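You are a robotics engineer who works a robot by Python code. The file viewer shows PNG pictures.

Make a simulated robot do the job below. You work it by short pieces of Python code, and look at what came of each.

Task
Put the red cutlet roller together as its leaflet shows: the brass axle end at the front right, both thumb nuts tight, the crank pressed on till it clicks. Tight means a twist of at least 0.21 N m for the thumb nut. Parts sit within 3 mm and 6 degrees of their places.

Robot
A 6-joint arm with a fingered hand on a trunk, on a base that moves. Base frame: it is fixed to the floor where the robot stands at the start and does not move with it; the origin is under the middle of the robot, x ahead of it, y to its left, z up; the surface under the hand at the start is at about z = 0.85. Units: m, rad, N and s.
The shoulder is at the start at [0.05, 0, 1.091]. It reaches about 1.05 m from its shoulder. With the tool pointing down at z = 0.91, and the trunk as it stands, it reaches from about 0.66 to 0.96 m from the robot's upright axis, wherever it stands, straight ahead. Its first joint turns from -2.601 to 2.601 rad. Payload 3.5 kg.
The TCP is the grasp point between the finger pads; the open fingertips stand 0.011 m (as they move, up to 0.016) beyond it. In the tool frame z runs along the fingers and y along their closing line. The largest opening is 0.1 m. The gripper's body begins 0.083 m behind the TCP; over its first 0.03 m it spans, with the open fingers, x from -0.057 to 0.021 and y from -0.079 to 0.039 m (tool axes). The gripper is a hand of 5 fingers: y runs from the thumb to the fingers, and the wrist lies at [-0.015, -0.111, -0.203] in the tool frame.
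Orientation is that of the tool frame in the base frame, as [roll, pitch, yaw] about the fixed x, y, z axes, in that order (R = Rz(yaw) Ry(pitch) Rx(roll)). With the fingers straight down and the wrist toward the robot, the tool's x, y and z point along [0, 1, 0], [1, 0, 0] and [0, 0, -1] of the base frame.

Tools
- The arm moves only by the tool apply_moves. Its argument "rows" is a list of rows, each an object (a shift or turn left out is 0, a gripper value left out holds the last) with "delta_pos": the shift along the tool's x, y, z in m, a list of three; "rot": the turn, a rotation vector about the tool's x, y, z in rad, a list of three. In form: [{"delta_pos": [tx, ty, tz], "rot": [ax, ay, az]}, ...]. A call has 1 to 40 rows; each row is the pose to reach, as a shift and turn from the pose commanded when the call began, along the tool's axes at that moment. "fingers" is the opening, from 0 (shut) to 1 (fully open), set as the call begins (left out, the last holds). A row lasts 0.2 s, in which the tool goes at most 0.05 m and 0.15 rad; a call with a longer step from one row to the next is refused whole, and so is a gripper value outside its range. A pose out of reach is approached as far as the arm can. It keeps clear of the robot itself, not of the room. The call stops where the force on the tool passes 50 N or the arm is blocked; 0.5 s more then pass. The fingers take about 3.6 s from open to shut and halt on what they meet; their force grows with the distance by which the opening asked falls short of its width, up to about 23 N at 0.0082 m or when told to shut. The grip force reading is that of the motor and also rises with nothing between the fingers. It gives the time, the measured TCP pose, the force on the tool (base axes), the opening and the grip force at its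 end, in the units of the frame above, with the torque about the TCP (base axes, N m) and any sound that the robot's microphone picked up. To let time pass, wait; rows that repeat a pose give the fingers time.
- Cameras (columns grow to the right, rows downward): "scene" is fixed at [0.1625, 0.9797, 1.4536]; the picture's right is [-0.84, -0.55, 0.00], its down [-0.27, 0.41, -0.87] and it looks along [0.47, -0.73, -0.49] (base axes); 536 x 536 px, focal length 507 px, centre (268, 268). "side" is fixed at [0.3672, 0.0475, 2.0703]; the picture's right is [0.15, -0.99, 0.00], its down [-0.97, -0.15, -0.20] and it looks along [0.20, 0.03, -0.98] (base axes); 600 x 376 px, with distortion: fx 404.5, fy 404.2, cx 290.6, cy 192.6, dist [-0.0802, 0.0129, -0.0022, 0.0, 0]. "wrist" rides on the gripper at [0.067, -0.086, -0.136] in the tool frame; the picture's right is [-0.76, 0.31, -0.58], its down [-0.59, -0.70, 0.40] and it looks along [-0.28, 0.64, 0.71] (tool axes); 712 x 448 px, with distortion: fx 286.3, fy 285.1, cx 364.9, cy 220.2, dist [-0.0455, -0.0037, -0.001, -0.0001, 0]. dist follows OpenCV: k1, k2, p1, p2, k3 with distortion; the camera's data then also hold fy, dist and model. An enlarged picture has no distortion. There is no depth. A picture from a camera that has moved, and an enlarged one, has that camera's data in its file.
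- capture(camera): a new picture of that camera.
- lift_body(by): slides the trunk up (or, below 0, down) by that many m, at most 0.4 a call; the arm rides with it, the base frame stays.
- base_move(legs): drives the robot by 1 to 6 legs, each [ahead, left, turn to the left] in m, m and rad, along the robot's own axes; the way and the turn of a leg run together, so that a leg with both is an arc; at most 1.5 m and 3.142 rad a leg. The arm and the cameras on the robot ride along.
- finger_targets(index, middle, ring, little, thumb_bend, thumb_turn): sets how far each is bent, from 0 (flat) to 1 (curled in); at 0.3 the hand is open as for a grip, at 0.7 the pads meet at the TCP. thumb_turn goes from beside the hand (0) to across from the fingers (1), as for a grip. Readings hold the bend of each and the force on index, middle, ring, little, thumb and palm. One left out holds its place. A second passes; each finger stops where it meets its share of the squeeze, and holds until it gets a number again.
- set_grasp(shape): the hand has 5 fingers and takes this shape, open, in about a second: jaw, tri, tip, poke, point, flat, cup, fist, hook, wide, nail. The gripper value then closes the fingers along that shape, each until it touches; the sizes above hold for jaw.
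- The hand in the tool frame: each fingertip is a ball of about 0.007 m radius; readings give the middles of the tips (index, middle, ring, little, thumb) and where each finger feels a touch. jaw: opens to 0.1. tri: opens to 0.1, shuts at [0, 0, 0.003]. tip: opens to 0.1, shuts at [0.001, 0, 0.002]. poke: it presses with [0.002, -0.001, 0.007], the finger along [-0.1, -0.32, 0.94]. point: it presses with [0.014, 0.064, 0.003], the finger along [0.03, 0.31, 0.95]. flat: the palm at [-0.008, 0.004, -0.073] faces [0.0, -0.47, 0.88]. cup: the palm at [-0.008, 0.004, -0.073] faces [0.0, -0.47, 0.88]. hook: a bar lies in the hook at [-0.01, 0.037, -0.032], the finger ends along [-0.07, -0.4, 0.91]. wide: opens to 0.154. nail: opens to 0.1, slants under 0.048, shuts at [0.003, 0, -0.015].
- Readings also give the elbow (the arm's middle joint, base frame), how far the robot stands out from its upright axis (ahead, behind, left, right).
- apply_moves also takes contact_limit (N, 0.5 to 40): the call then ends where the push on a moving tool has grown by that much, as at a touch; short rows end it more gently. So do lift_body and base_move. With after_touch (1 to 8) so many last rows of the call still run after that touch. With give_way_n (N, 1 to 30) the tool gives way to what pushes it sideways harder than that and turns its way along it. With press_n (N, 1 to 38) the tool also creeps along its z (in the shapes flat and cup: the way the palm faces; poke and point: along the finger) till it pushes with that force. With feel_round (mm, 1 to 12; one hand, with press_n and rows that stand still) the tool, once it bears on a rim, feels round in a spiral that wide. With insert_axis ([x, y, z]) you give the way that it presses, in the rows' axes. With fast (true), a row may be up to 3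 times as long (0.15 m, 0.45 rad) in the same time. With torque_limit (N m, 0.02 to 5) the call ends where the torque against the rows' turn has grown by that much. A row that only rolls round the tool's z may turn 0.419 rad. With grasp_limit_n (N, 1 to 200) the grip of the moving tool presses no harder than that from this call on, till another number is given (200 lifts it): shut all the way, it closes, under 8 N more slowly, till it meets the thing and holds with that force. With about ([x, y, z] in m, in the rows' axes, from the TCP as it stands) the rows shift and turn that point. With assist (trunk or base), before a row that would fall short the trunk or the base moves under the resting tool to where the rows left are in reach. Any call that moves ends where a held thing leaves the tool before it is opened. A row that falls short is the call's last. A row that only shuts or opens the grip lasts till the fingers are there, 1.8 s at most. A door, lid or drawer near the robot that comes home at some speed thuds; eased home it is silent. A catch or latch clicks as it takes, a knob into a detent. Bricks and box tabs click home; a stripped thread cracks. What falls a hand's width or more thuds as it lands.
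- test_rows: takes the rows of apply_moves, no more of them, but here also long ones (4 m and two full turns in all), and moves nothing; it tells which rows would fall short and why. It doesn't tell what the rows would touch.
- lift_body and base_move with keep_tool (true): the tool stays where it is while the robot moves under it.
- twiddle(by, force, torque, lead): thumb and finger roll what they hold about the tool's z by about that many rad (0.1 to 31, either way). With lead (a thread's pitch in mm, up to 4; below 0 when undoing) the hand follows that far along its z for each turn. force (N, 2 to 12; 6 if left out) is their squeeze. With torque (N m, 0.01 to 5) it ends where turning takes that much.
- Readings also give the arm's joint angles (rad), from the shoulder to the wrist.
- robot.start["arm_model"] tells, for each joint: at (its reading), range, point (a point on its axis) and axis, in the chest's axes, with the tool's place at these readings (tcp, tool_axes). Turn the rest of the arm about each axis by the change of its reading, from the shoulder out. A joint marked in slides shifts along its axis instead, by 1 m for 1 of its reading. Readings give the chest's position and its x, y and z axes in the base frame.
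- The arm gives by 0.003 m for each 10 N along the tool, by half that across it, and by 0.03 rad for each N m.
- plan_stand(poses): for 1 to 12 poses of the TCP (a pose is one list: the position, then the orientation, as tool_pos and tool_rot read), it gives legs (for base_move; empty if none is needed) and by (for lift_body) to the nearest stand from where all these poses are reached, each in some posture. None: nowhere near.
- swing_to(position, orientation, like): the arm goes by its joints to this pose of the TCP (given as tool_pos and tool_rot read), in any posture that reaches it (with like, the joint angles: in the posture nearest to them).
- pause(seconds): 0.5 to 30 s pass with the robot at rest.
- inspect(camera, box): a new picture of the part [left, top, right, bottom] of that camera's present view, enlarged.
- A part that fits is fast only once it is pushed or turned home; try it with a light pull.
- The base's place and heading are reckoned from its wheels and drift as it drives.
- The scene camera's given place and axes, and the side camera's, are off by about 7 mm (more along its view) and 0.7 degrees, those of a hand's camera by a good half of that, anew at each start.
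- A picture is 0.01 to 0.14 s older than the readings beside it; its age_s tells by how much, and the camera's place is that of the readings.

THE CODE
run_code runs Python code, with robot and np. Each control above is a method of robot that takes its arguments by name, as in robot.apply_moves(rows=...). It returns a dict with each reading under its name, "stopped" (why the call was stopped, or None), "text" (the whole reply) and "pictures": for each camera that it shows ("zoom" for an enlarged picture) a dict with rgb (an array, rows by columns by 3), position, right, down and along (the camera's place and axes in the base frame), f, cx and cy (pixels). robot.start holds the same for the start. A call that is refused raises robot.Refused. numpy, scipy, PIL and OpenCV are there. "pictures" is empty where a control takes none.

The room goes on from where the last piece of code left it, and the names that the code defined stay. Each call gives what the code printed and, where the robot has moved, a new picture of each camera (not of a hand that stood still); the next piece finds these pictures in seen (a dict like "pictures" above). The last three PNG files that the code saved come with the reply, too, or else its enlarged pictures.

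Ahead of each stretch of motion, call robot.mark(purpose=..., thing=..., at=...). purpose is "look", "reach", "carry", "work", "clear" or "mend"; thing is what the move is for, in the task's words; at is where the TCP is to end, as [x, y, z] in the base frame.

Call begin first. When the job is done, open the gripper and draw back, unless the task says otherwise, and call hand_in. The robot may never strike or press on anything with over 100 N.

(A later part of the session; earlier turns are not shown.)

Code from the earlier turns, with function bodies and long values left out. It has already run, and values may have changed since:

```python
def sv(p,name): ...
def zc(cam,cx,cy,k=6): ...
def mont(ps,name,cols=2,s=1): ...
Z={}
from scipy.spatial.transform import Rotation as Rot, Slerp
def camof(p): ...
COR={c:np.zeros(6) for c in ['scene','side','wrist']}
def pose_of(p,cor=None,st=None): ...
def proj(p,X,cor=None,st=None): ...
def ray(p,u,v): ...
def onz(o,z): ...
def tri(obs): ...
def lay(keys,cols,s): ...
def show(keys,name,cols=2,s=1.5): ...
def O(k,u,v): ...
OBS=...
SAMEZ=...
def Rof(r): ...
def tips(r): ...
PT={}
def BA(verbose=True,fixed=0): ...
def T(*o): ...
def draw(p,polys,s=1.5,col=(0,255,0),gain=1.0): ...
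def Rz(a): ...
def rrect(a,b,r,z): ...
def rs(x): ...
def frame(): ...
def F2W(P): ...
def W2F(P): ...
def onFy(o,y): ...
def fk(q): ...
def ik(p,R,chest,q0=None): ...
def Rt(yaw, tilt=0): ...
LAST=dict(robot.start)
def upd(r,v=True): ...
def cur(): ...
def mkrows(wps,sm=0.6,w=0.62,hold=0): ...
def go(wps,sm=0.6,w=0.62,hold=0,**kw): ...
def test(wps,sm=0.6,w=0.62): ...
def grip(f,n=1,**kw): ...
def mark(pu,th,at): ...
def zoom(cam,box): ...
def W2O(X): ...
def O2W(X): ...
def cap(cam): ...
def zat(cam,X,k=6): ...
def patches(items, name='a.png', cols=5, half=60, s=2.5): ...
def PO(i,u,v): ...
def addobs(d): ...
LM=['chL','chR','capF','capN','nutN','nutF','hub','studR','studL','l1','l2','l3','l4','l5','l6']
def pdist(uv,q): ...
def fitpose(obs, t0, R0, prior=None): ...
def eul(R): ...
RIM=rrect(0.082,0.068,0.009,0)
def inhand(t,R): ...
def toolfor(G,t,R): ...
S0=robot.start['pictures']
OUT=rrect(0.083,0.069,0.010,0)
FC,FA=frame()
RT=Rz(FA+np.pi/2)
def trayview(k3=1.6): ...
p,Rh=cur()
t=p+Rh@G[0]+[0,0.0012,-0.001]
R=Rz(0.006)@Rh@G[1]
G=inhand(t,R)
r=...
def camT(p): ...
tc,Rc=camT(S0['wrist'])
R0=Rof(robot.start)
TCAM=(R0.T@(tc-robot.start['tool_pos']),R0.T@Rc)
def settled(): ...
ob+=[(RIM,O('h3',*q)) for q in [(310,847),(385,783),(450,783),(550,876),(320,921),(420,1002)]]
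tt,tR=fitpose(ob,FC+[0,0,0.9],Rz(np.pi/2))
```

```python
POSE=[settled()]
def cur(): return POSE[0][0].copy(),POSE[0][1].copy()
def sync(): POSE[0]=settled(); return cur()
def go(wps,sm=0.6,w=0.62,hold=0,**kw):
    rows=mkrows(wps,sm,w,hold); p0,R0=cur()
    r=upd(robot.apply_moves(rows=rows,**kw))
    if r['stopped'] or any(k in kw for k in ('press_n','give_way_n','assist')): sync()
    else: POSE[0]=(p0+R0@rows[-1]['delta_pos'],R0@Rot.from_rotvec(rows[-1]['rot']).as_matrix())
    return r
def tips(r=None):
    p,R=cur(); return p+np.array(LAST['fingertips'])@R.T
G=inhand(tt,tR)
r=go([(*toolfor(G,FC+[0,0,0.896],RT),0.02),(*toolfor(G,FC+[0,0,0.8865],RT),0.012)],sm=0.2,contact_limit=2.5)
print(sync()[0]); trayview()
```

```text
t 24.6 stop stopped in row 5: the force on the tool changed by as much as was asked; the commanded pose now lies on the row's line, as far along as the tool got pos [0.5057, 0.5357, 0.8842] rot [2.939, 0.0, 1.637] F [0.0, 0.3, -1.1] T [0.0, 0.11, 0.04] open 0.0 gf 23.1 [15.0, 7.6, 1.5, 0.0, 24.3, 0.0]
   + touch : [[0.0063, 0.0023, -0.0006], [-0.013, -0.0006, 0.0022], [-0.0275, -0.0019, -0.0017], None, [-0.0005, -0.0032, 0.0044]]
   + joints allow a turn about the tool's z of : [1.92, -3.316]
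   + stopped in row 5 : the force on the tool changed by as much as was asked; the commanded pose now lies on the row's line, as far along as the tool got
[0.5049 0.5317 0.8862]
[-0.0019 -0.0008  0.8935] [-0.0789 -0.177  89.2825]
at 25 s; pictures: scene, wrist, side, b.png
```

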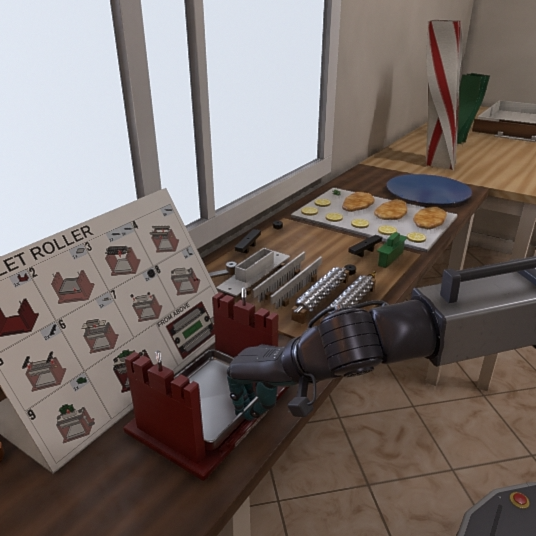

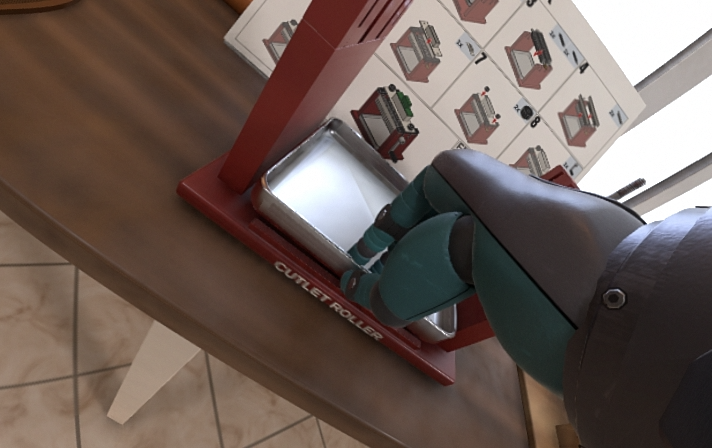

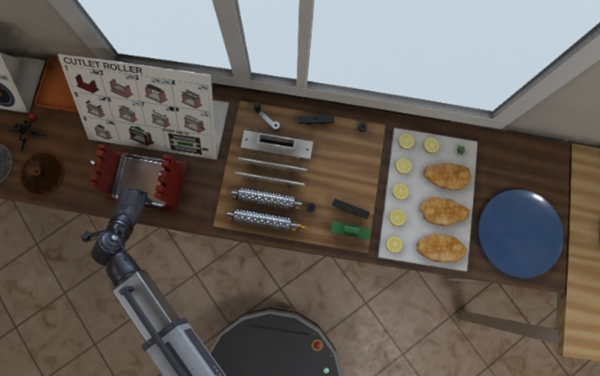

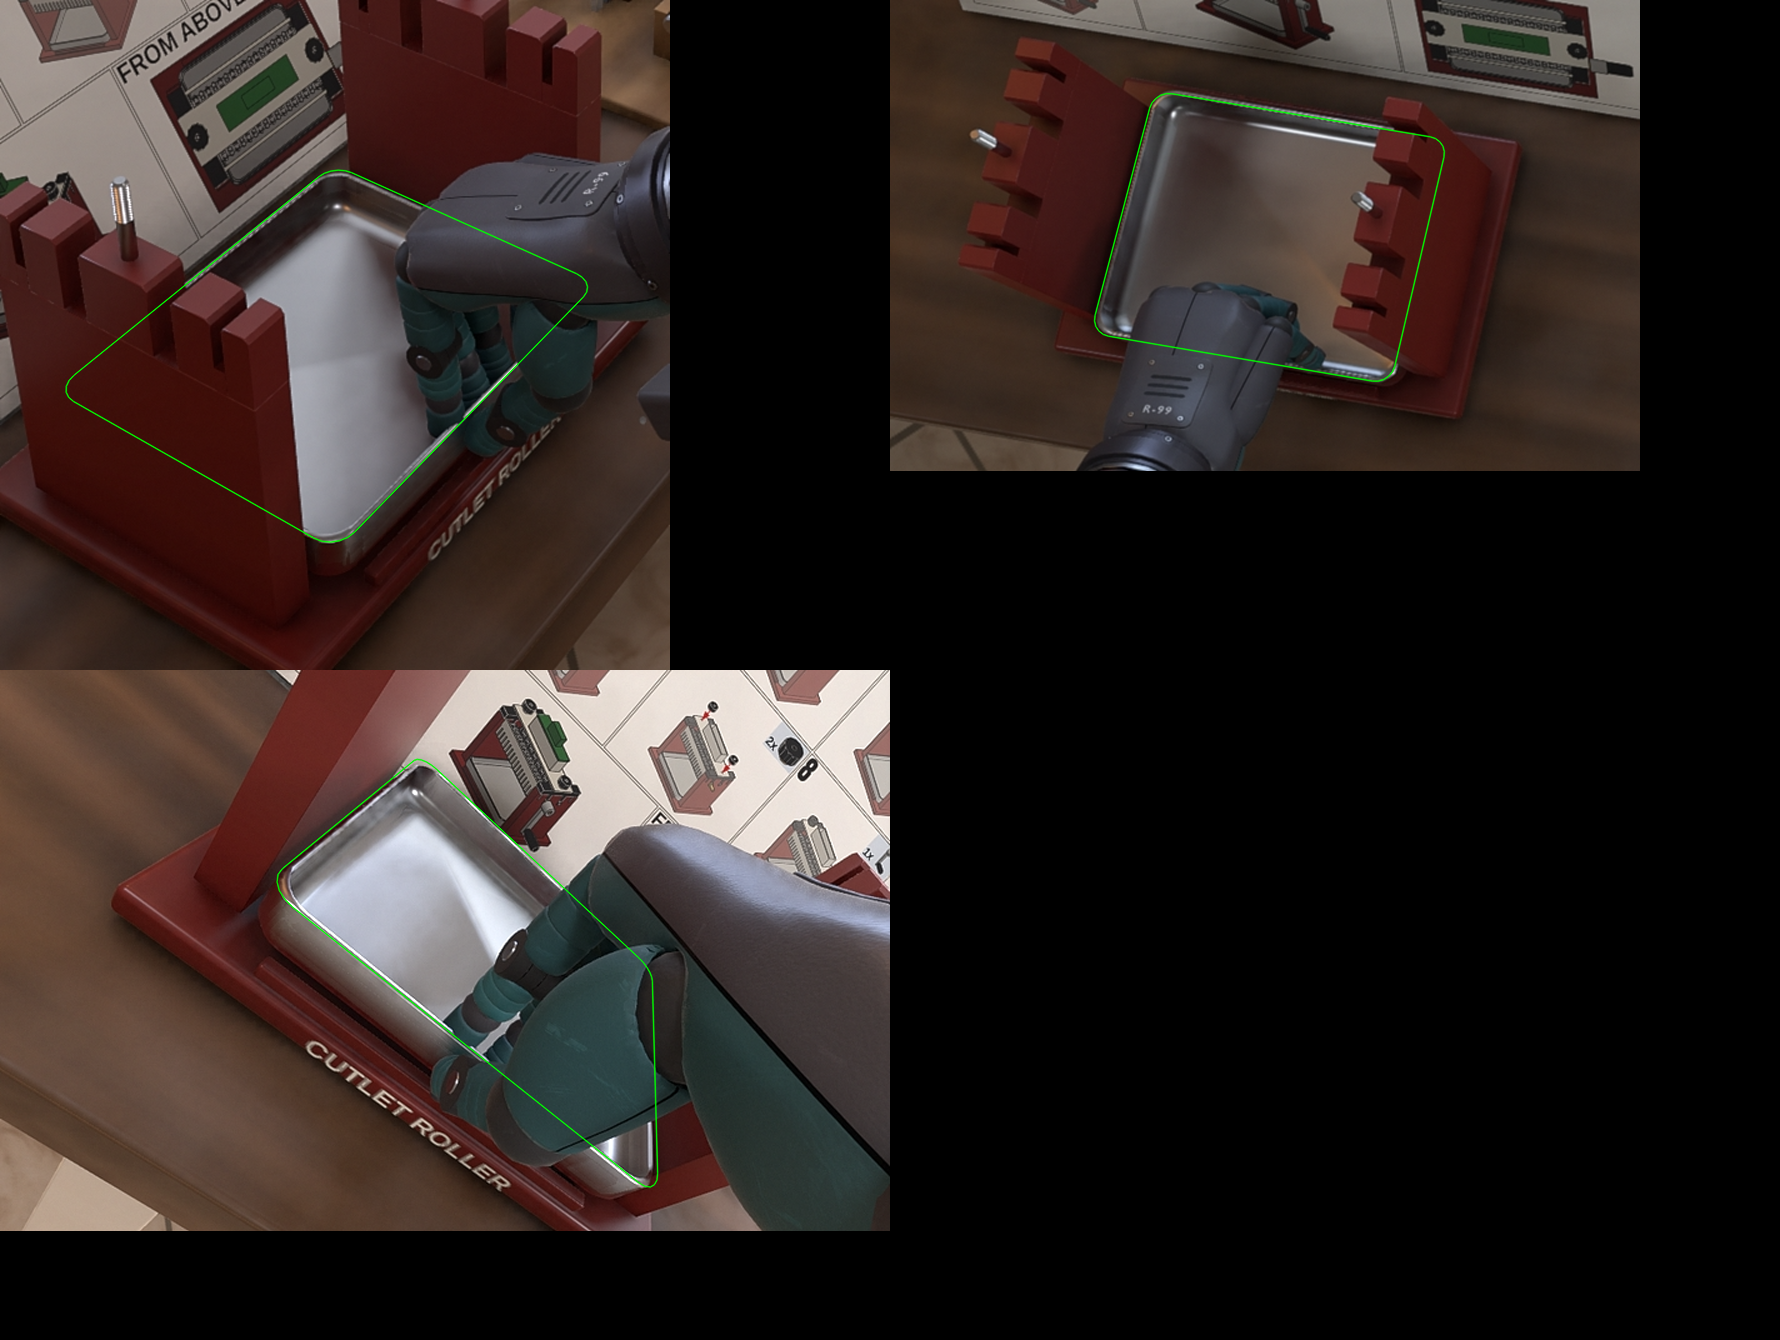

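```python
print(settled()[0],settled()[0]); print(LAST['text']); sync()
Z['a']=zat('scene',F2W([-0.07,0.05,0.875]),6);Z['b']=zat('wrist',F2W([-0.07,0.04,0.875]),3.5);show(['a','b'],'a.png',2,1.25)
```

```text
[0.5049 0.5317 0.8862] [0.5049 0.5317 0.8862]
time_s: 24.6
tool_pos: [0.5057, 0.5357, 0.8842]
tool_rot: [2.939, 0.0, 1.637]
force: [0.0, 0.3, -1.1]
wrist_torque: [0.0, 0.11, 0.04]
opening: 0.0
grasp_force: 23.1
shape: jaw
bend: [0.71, 0.71, 0.71, 0.73, 0.71, 1.0]
finger forces: [15.0, 7.6, 1.5, 0.0, 24.3, 0.0]
fingertips: [[0.0048, 0.0048, 0.001], [-0.0124, 0.0043, 0.0031], [-0.0276, 0.0043, 0.0001], [-0.0424, 0.0022, -0.0127], [-0.0001, -0.0085, 0.0028]]
touch: [[0.0063, 0.0023, -0.0006], [-0.013, -0.0006, 0.0022], [-0.0275, -0.0019, -0.0017], -, [-0.0005, -0.0032, 0.0044]]
joint angles: [-0.829, 1.524, 0.0, 0.129, -0.681, -0.96, 1.0]
elbow: [0.2904, 0.4335, 1.0664]
joints allow a turn about the tool's z of: [1.92, -3.316]
trunk travel left (down, up): [-0.586, 0.124]
robot x, y, heading: [-0.1029, 0.0588, -0.002]
stands out: [0.645, 0.332, 0.551, 0.32]
chest position: [-0.1051, 0.0618, 1.0902]
chest axes: [[1.0, -0.0012, 0.0008], [0.0012, 1.0, -0.0018], [-0.0008, 0.0018, 1.0]]
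stopped in row 5: the force on the tool changed by as much as was asked; the commanded pose now lies on the row's line, as far along as the tool got
at 25 s; pictures: a.png
```

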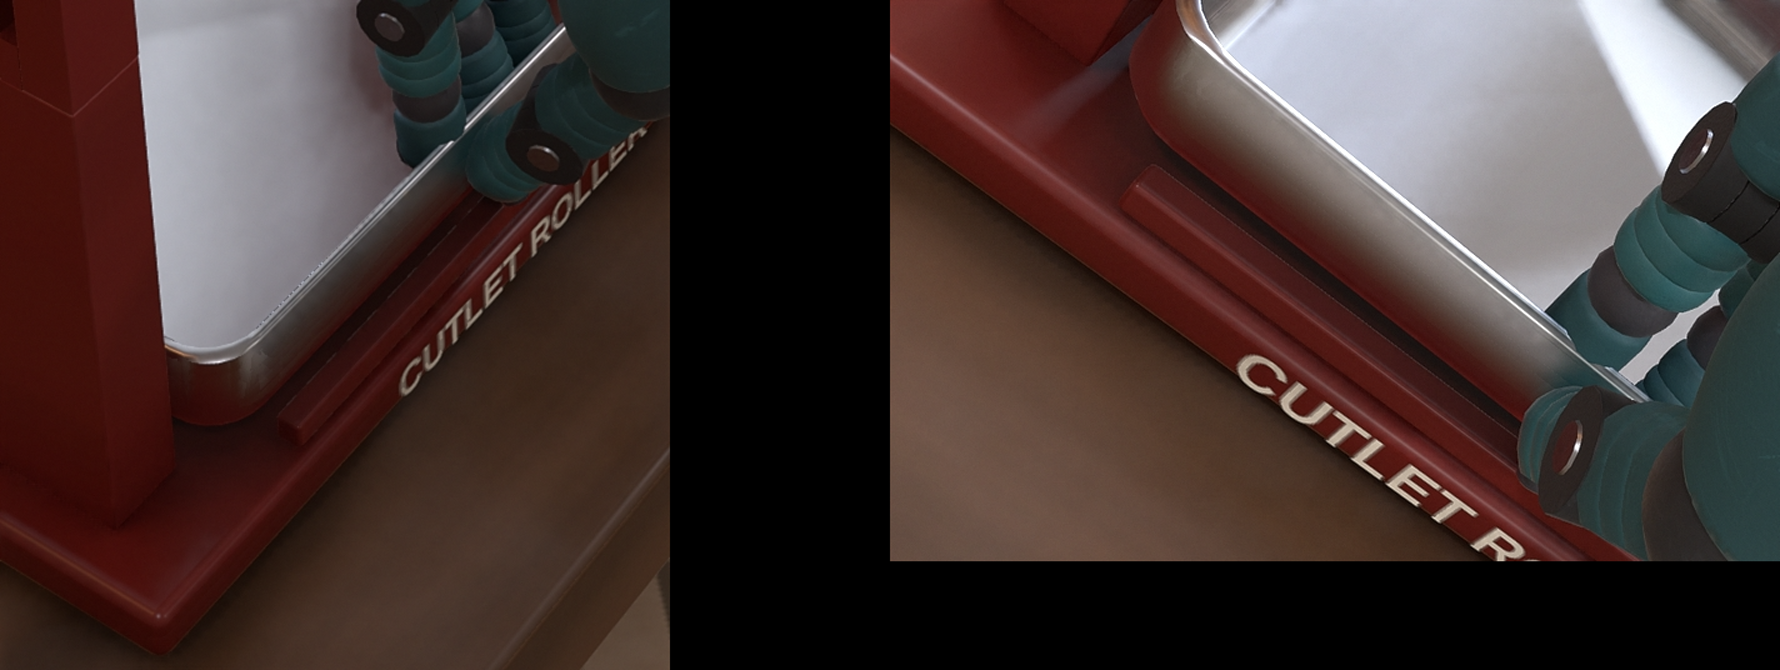

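```python
pp,RR=toolfor(G,FC+[0,0,0.8925],RT); POSE[0]=(pp,RR)
VAR=[np.eye(3)*0.001**2]
def fuse(r,dirn=None):
    p,R=POSE[0]; V=VAR[0]+np.eye(3)*0.0002**2
    if dirn is not None: V=V+(np.outer(dirn,dirn) if np.ndim(dirn) else np.eye(3))*0.05**2
    K=V@np.linalg.inv(V+np.eye(3)*0.0012**2); m=np.array(r['tool_pos'])
    e=Rot.from_matrix(R.T@Rof(r)).as_rotvec()
    POSE[0]=(p+K@(m-p),R@Rot.from_rotvec(e*(1 if np.linalg.norm(e)>0.025 else 0.15)).as_matrix()); VAR[0]=(np.eye(3)-K)@V
    print('   est',POSE[0][0],'meas-est mm',np.round((m-POSE[0][0])*1000,1),'rot',np.round(e,4))
def upd(r,v=True):
    LAST.update(r)
    if v:
        print('t',r.get('time_s'),'stop',r['stopped'],'pos',r['tool_pos'],'F',r['force'],'T',r['wrist_torque'],'open',r['opening'],'gf',r['grasp_force'],r['finger forces'])
        for k in r:
            if k not in robot.start and not k.startswith(('joints allow','stopped in')): print('   +',k,':',r[k])
    return r
def go(wps,sm=0.6,w=0.62,hold=0,**kw):
    rows=mkrows(wps,sm,w,hold); p0,R0=cur()
    r=upd(robot.apply_moves(rows=rows,**kw))
    POSE[0]=(p0+R0@rows[-1]['delta_pos'],R0@Rot.from_rotvec(rows[-1]['rot']).as_matrix()); d=None
    if r['stopped']:
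        d=np.array(wps[-1][0])-(np.array(wps[-2][0]) if len(wps)>1 else p0); d=d/(np.linalg.norm(d)+1e-9)
    if 'press_n' in kw: d=R0@kw.get('insert_axis',[0,0,1])
    if any(k in kw for k in ('feel_round','give_way_n','assist')): d=1
    fuse(r,d); return r
def grip(f,n=1,**kw):
    r=upd(robot.apply_moves(rows=[{'delta_pos':[0,0,0]}]*n,fingers=f,**kw)); fuse(r); return r
r=go([(cur()[0]+[0.0003,0,-0.005],None,0.012)],sm=0.1,contact_limit=4)
trayview()
```

```text
t 25.7 stop stopped in row 3: the force on the tool changed by as much as was asked; the commanded pose now lies on the row's line, as far along as the tool got pos [0.5055, 0.5354, 0.8842] F [0.3, 0.3, -0.9] T [0.0, 0.1, -0.02] open 0.0 gf 23.0 [14.0, 7.3, 1.8, 0.1, 23.4, 0.0]
   + touch : [[0.0068, 0.002, 0.0], [-0.0084, -0.0004, 0.0023], [-0.0277, -0.0006, -0.0012], None, [0.0001, -0.003, 0.0038]]
   est [0.5063 0.5336 0.8842] meas-est mm [-0.8  1.8 -0. ] rot [-0.0055  0.0053  0.0049]
[-0.0005  0.0013  0.8915] [-0.043  -0.0564 89.4593]
at 26 s; pictures: scene, wrist, side, b.png
```

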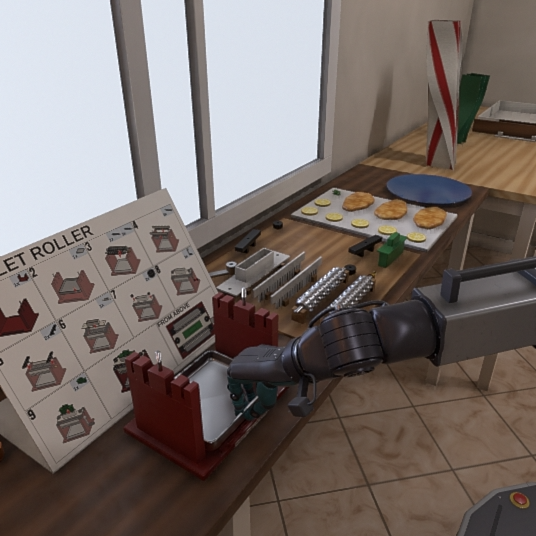

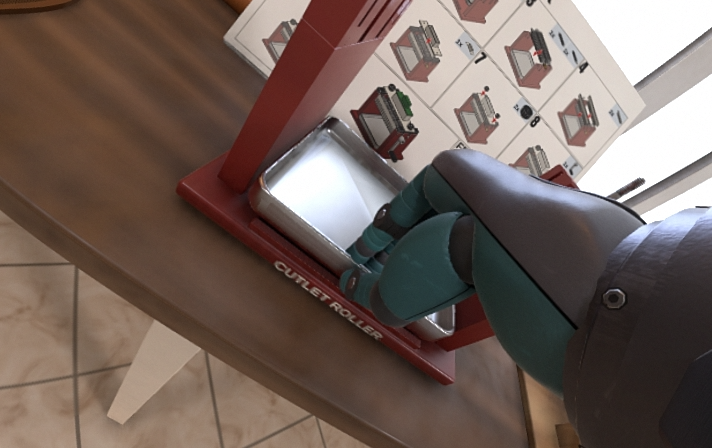

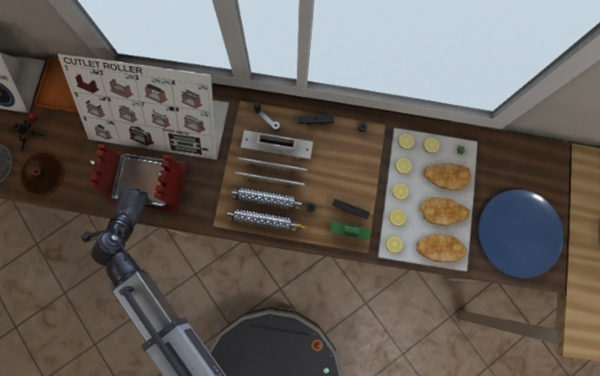

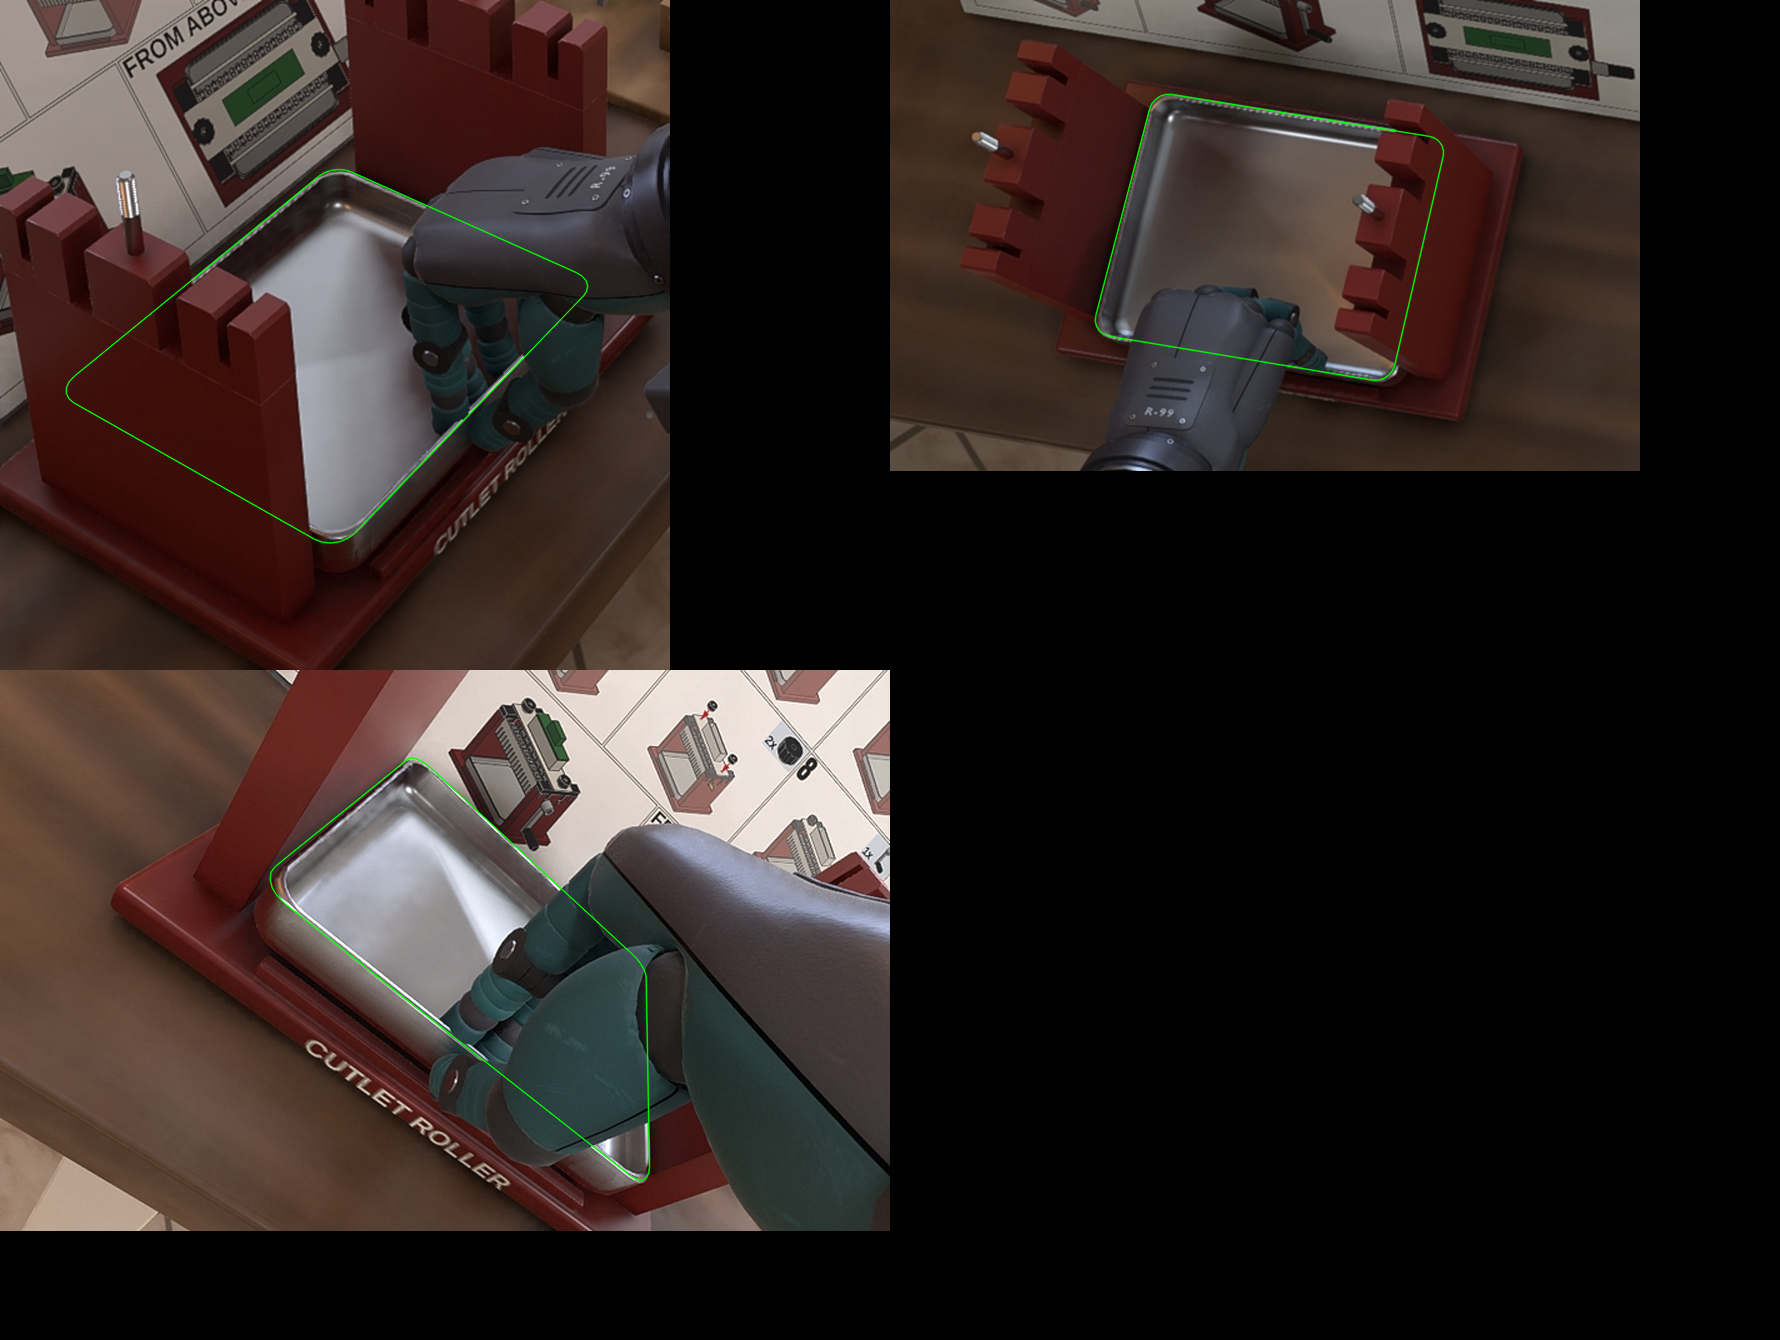

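```python
mark('clear','tray',cur()[0]+[0,0,0.05])
r=grip(0.13)
t=FC+[0,0,0.889]
Z['h1']=zat('scene',t,3.2);Z['h2']=zat('side',t,4.5);Z['h3']=zc('wrist',350,215,1.6)
lay(['h1','h2','h3'],2,1.25); mont([draw(Z[k],[OUT@RT.T+t],1.25) for k in ['h1','h2','h3']],'b.png')
Z['a']=zat('scene',F2W([-0.07,0.05,0.875]),6);Z['b']=zat('wrist',F2W([-0.07,0.04,0.875]),3.5);show(['a','b'],'a.png',2,1.25); print(settled()[0])
```

```text
t 27.4 stop None pos [0.506, 0.5354, 0.8838] F [-0.3, -0.6, -0.5] T [0.0, 0.0, -0.01] open 0.0118 gf 0.0 [0.1, 0.0, 0.1, 0.1, 0.1, 0.0]
   + mean force : [0.1, 0.17, 0.24]
   est [0.5062 0.5341 0.884 ] meas-est mm [-0.2  1.3 -0.2] rot [-0.0067  0.0055  0.0044]
[0.5043 0.5321 0.8849]
at 27 s; pictures: scene, wrist, side, b.png, a.png
```

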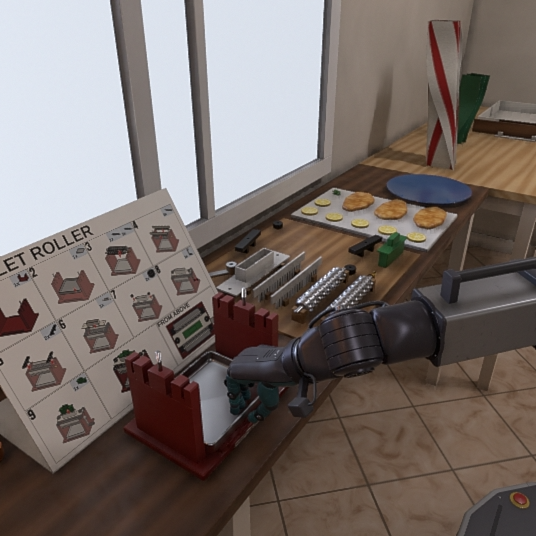

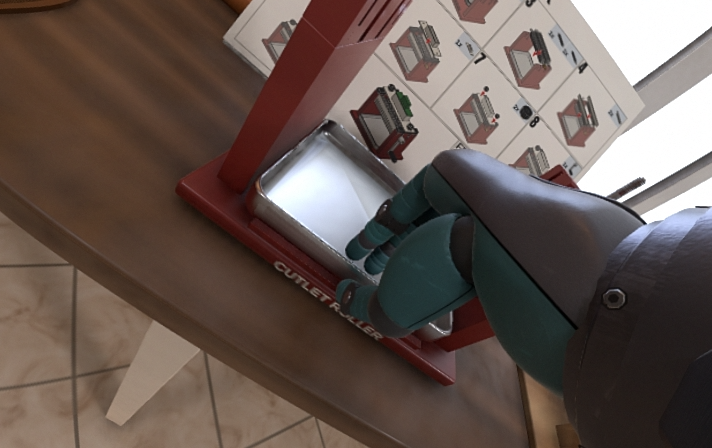

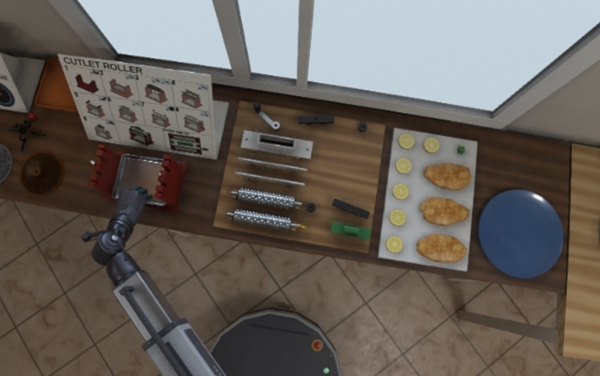

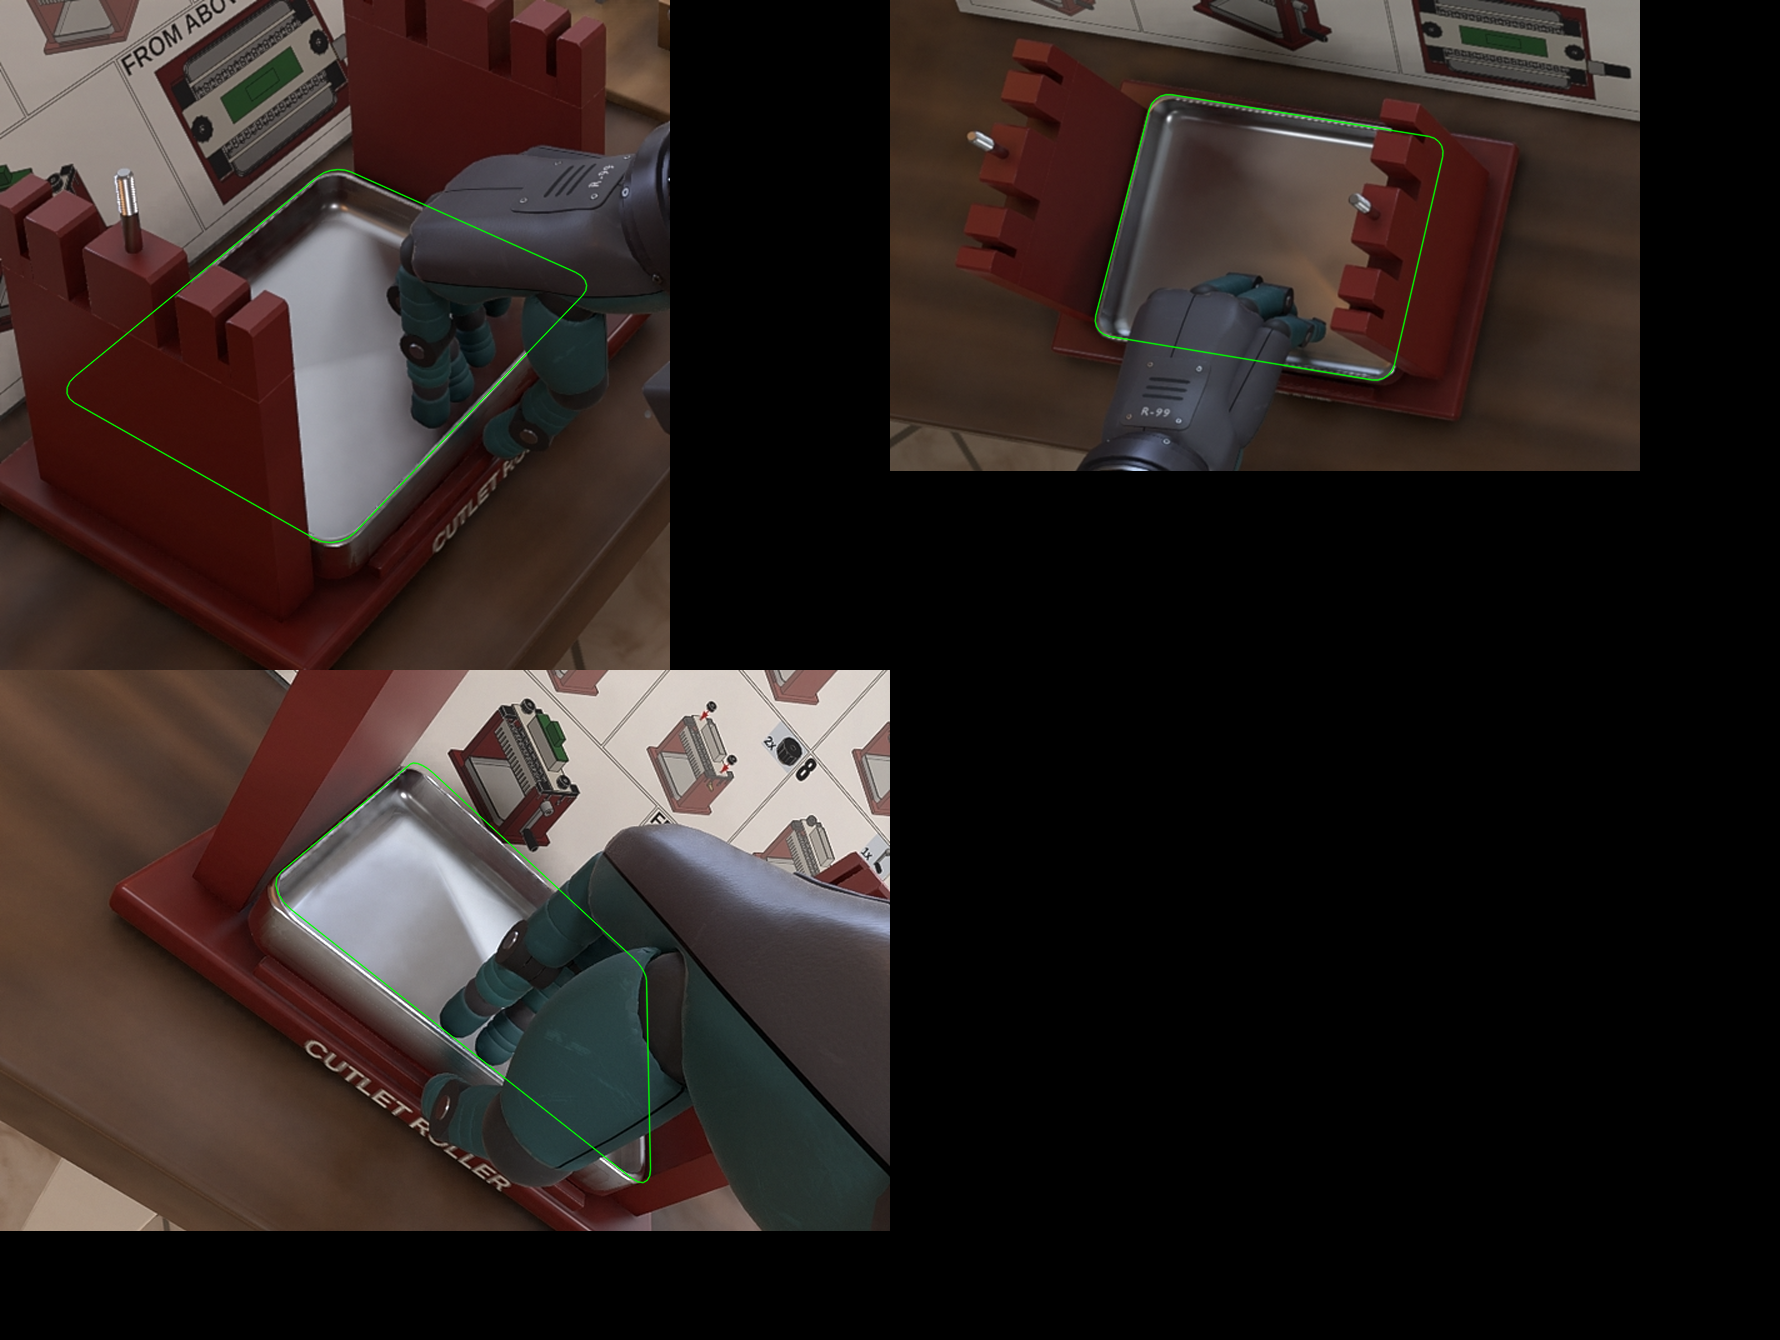

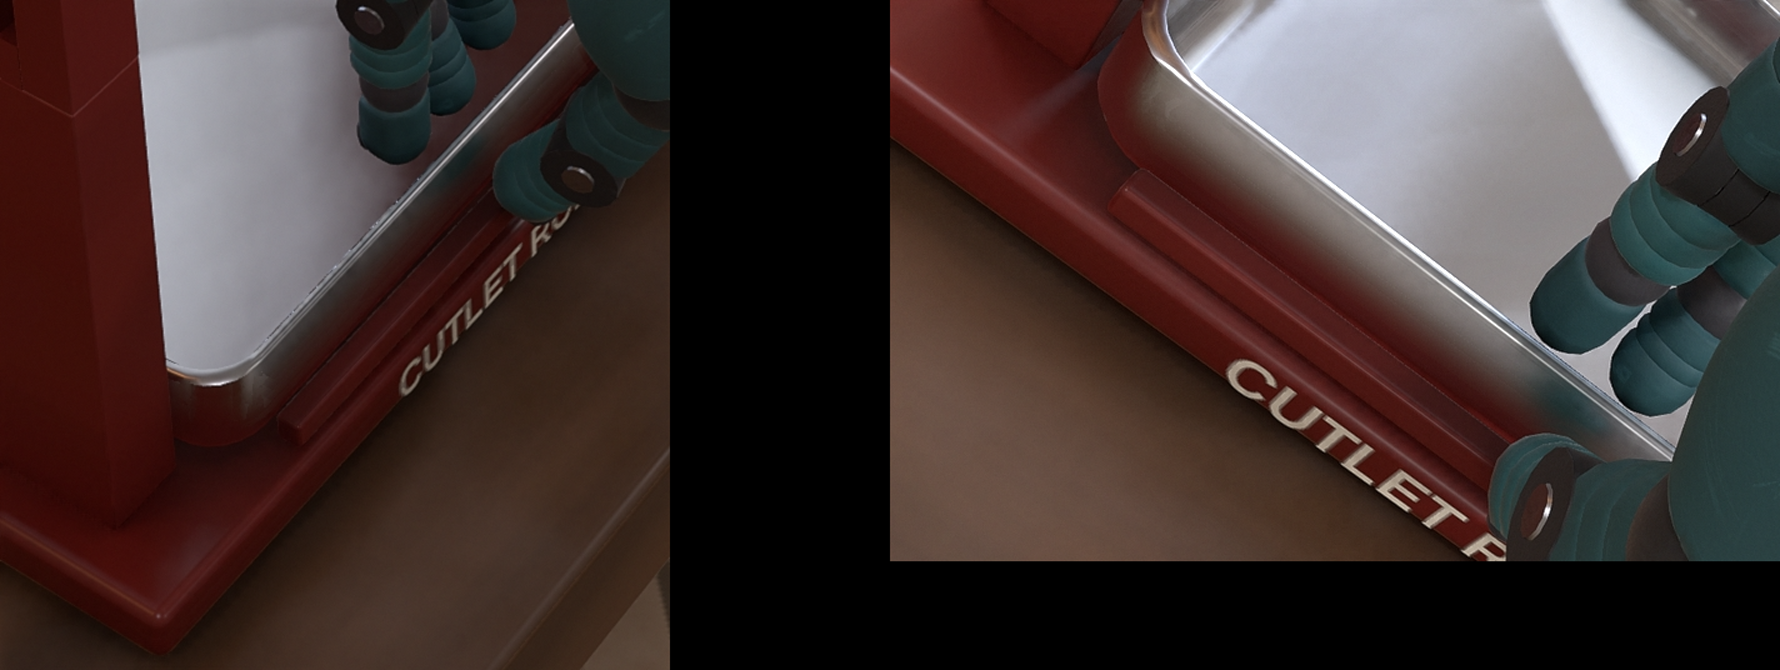

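```python
rBL=T(O('s_roll',121,709),O('c_roll',38,967))[0]; rFL=T(O('s_roll',82,902),O('c_roll',228,1039))[0]; zr=(rBL[2]+rFL[2])/2
print(rBL,rFL)
for n,q in dict(BL=(121,709),BR=(751,815.5),BbodyL=(181,719),BbodyR=(690,805),FL=(82,902),FbodyL=(141,912),FbodyR=(656,1000),collar0=(719,1012),collar1=(732,1014),tip=(796,1024),axT=(720,796),axB=(716,822),brT=(770,1008),brB=(767,1033),bodyT=(684,757),bodyB=(672,850),spT=(670,745),spB=(626,853)).items(): print(n,onz(O('s_roll',*q),zr))
Z['a']=zat('scene',[0.507,0.03,zr],6);Z['b']=zat('side',[0.507,0.03,zr],6);
for k in 'ab': Z[k]=dict(Z[k],rgb=Z[k]['rgb'][Z[k]['rgb'].shape[0]//2-90:Z[k]['rgb'].shape[0]//2+90,Z[k]['rgb'].shape[1]//2-90:Z[k]['rgb'].shape[1]//2+90])
show(['a','b'],'a.png',2,4)
```

```text
[0.5755 0.2611 0.8852] [0.5108 0.2621 0.8845]
BL [0.5757 0.2612 0.8849]
BR [0.5728 0.0506 0.8849]
BbodyL [0.5755 0.2411 0.8849]
BbodyR [0.5732 0.0709 0.8849]
FL [0.5106 0.262  0.8849]
FbodyL [0.5103 0.2423 0.8849]
FbodyR [0.508  0.072  0.8849]
collar0 [0.5073 0.0512 0.8849]
collar1 [0.5073 0.0469 0.8849]
tip [0.5073 0.0259 0.8849]
axT [0.5776 0.0616 0.8849]
axB [0.5689 0.0616 0.8849]
brT [0.5112 0.035  0.8849]
brB [0.503  0.0348 0.8849]
bodyT [0.5887 0.0753 0.8849]
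bodyB [0.5575 0.0744 0.8849]
spT [0.5919 0.0805 0.8849]
spB [0.5542 0.0891 0.8849]
at 27 s; pictures: a.png
```

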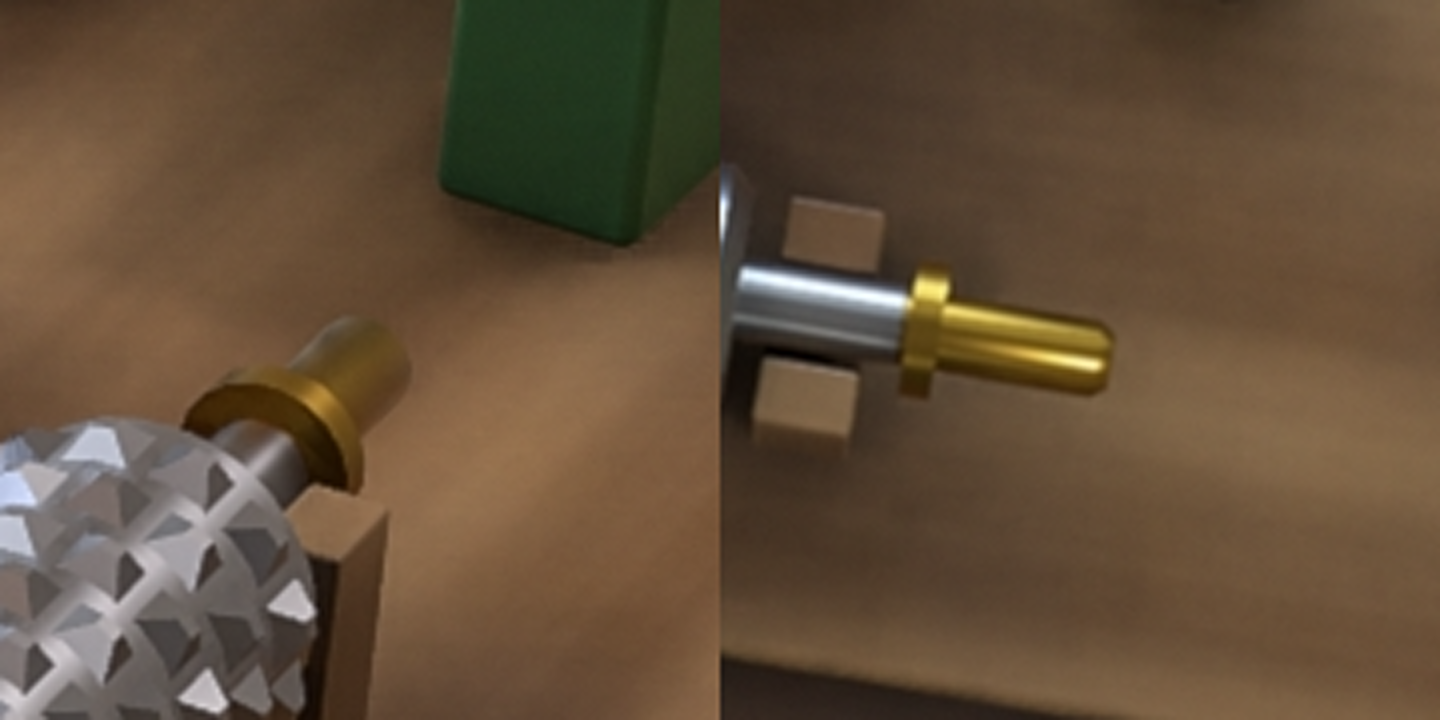

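```python
RB=np.array([0.5743,0.156,0.8849]); RF=np.array([0.5092,0.157,0.8849]); BY=-0.79
mark('reach','plain roller',RB+[0,0,0.001])
p,R=cur()
wp=[(p+[-0.001,0,0.04],None,0.1),([0.478,0.525,1.045],Rt(0,5)),([0.53,0.30,1.035],Rt(0,-2)),(RB+[0,0,0.08],Rt(BY,-6)),(RB+[0,0,0.036],None,0.1)]
r=go(wp,fingers=0.47); print(settled()[0]); print(r['fingertips'])
def cyl(c,ax,r,n=24):
    ax=np.array(ax,float)/np.linalg.norm(ax); u=np.cross(ax,[0.3,0.2,1.0] if abs(ax[2])<0.9 else [1.,0,0]);u/=np.linalg.norm(u);v=np.cross(ax,u)
    a=np.linspace(0,2*np.pi,n+1)[:,None]; return np.array(c)+r*(np.cos(a)*u+np.sin(a)*v)
def handview(extra=[],k=(6,6,2.5),at=None):
    X=cur()[0] if at is None else at
    Z['h1']=zat('scene',X,k[0]);Z['h2']=zat('side',X,k[1]);Z['h3']=zat('wrist',X,k[2])
    lay(['h1','h2','h3'],2,1.25); mont([draw(Z[k],list(tips())+extra,1.25) for k in ['h1','h2','h3']],'b.png')
handview([np.array([RB+Rz(np.radians(BY))@[0,s,0] for s in (-.105,.105)])])
patches([(n,'wrist',PT[n]) for n in LM],half=100,s=1.5)
```

```text
t 32.0 stop None pos [0.5724, 0.1557, 0.92] F [-0.9, -0.3, 0.4] T [0.01, 0.01, -0.03] open 0.0467 gf 0.0 [0.0, 0.1, 0.1, 0.0, 0.0, 0.0]
   est [0.5738 0.1559 0.9206] meas-est mm [-1.4 -0.2 -0.6] rot [-0.0021  0.0039 -0.0014]
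[0.5728 0.1539 0.9199]
[[0.0058, 0.0304, 0.0036], [-0.0109, 0.0312, 0.0041], [-0.0268, 0.0302, -0.0002], [-0.0421, 0.0318, -0.0118], [-0.0002, -0.032, 0.0029]]
[(0, 'chL'), (1, 'chR'), (2, 'capF'), (3, 'capN'), (4, 'nutN'), (5, 'nutF'), (6, 'hub'), (7, 'l1'), (8, 'l2'), (9, 'l3'), (10, 'l4'), (11, 'l5')]
at 32 s; pictures: scene, wrist, side, b.png, a.png
```

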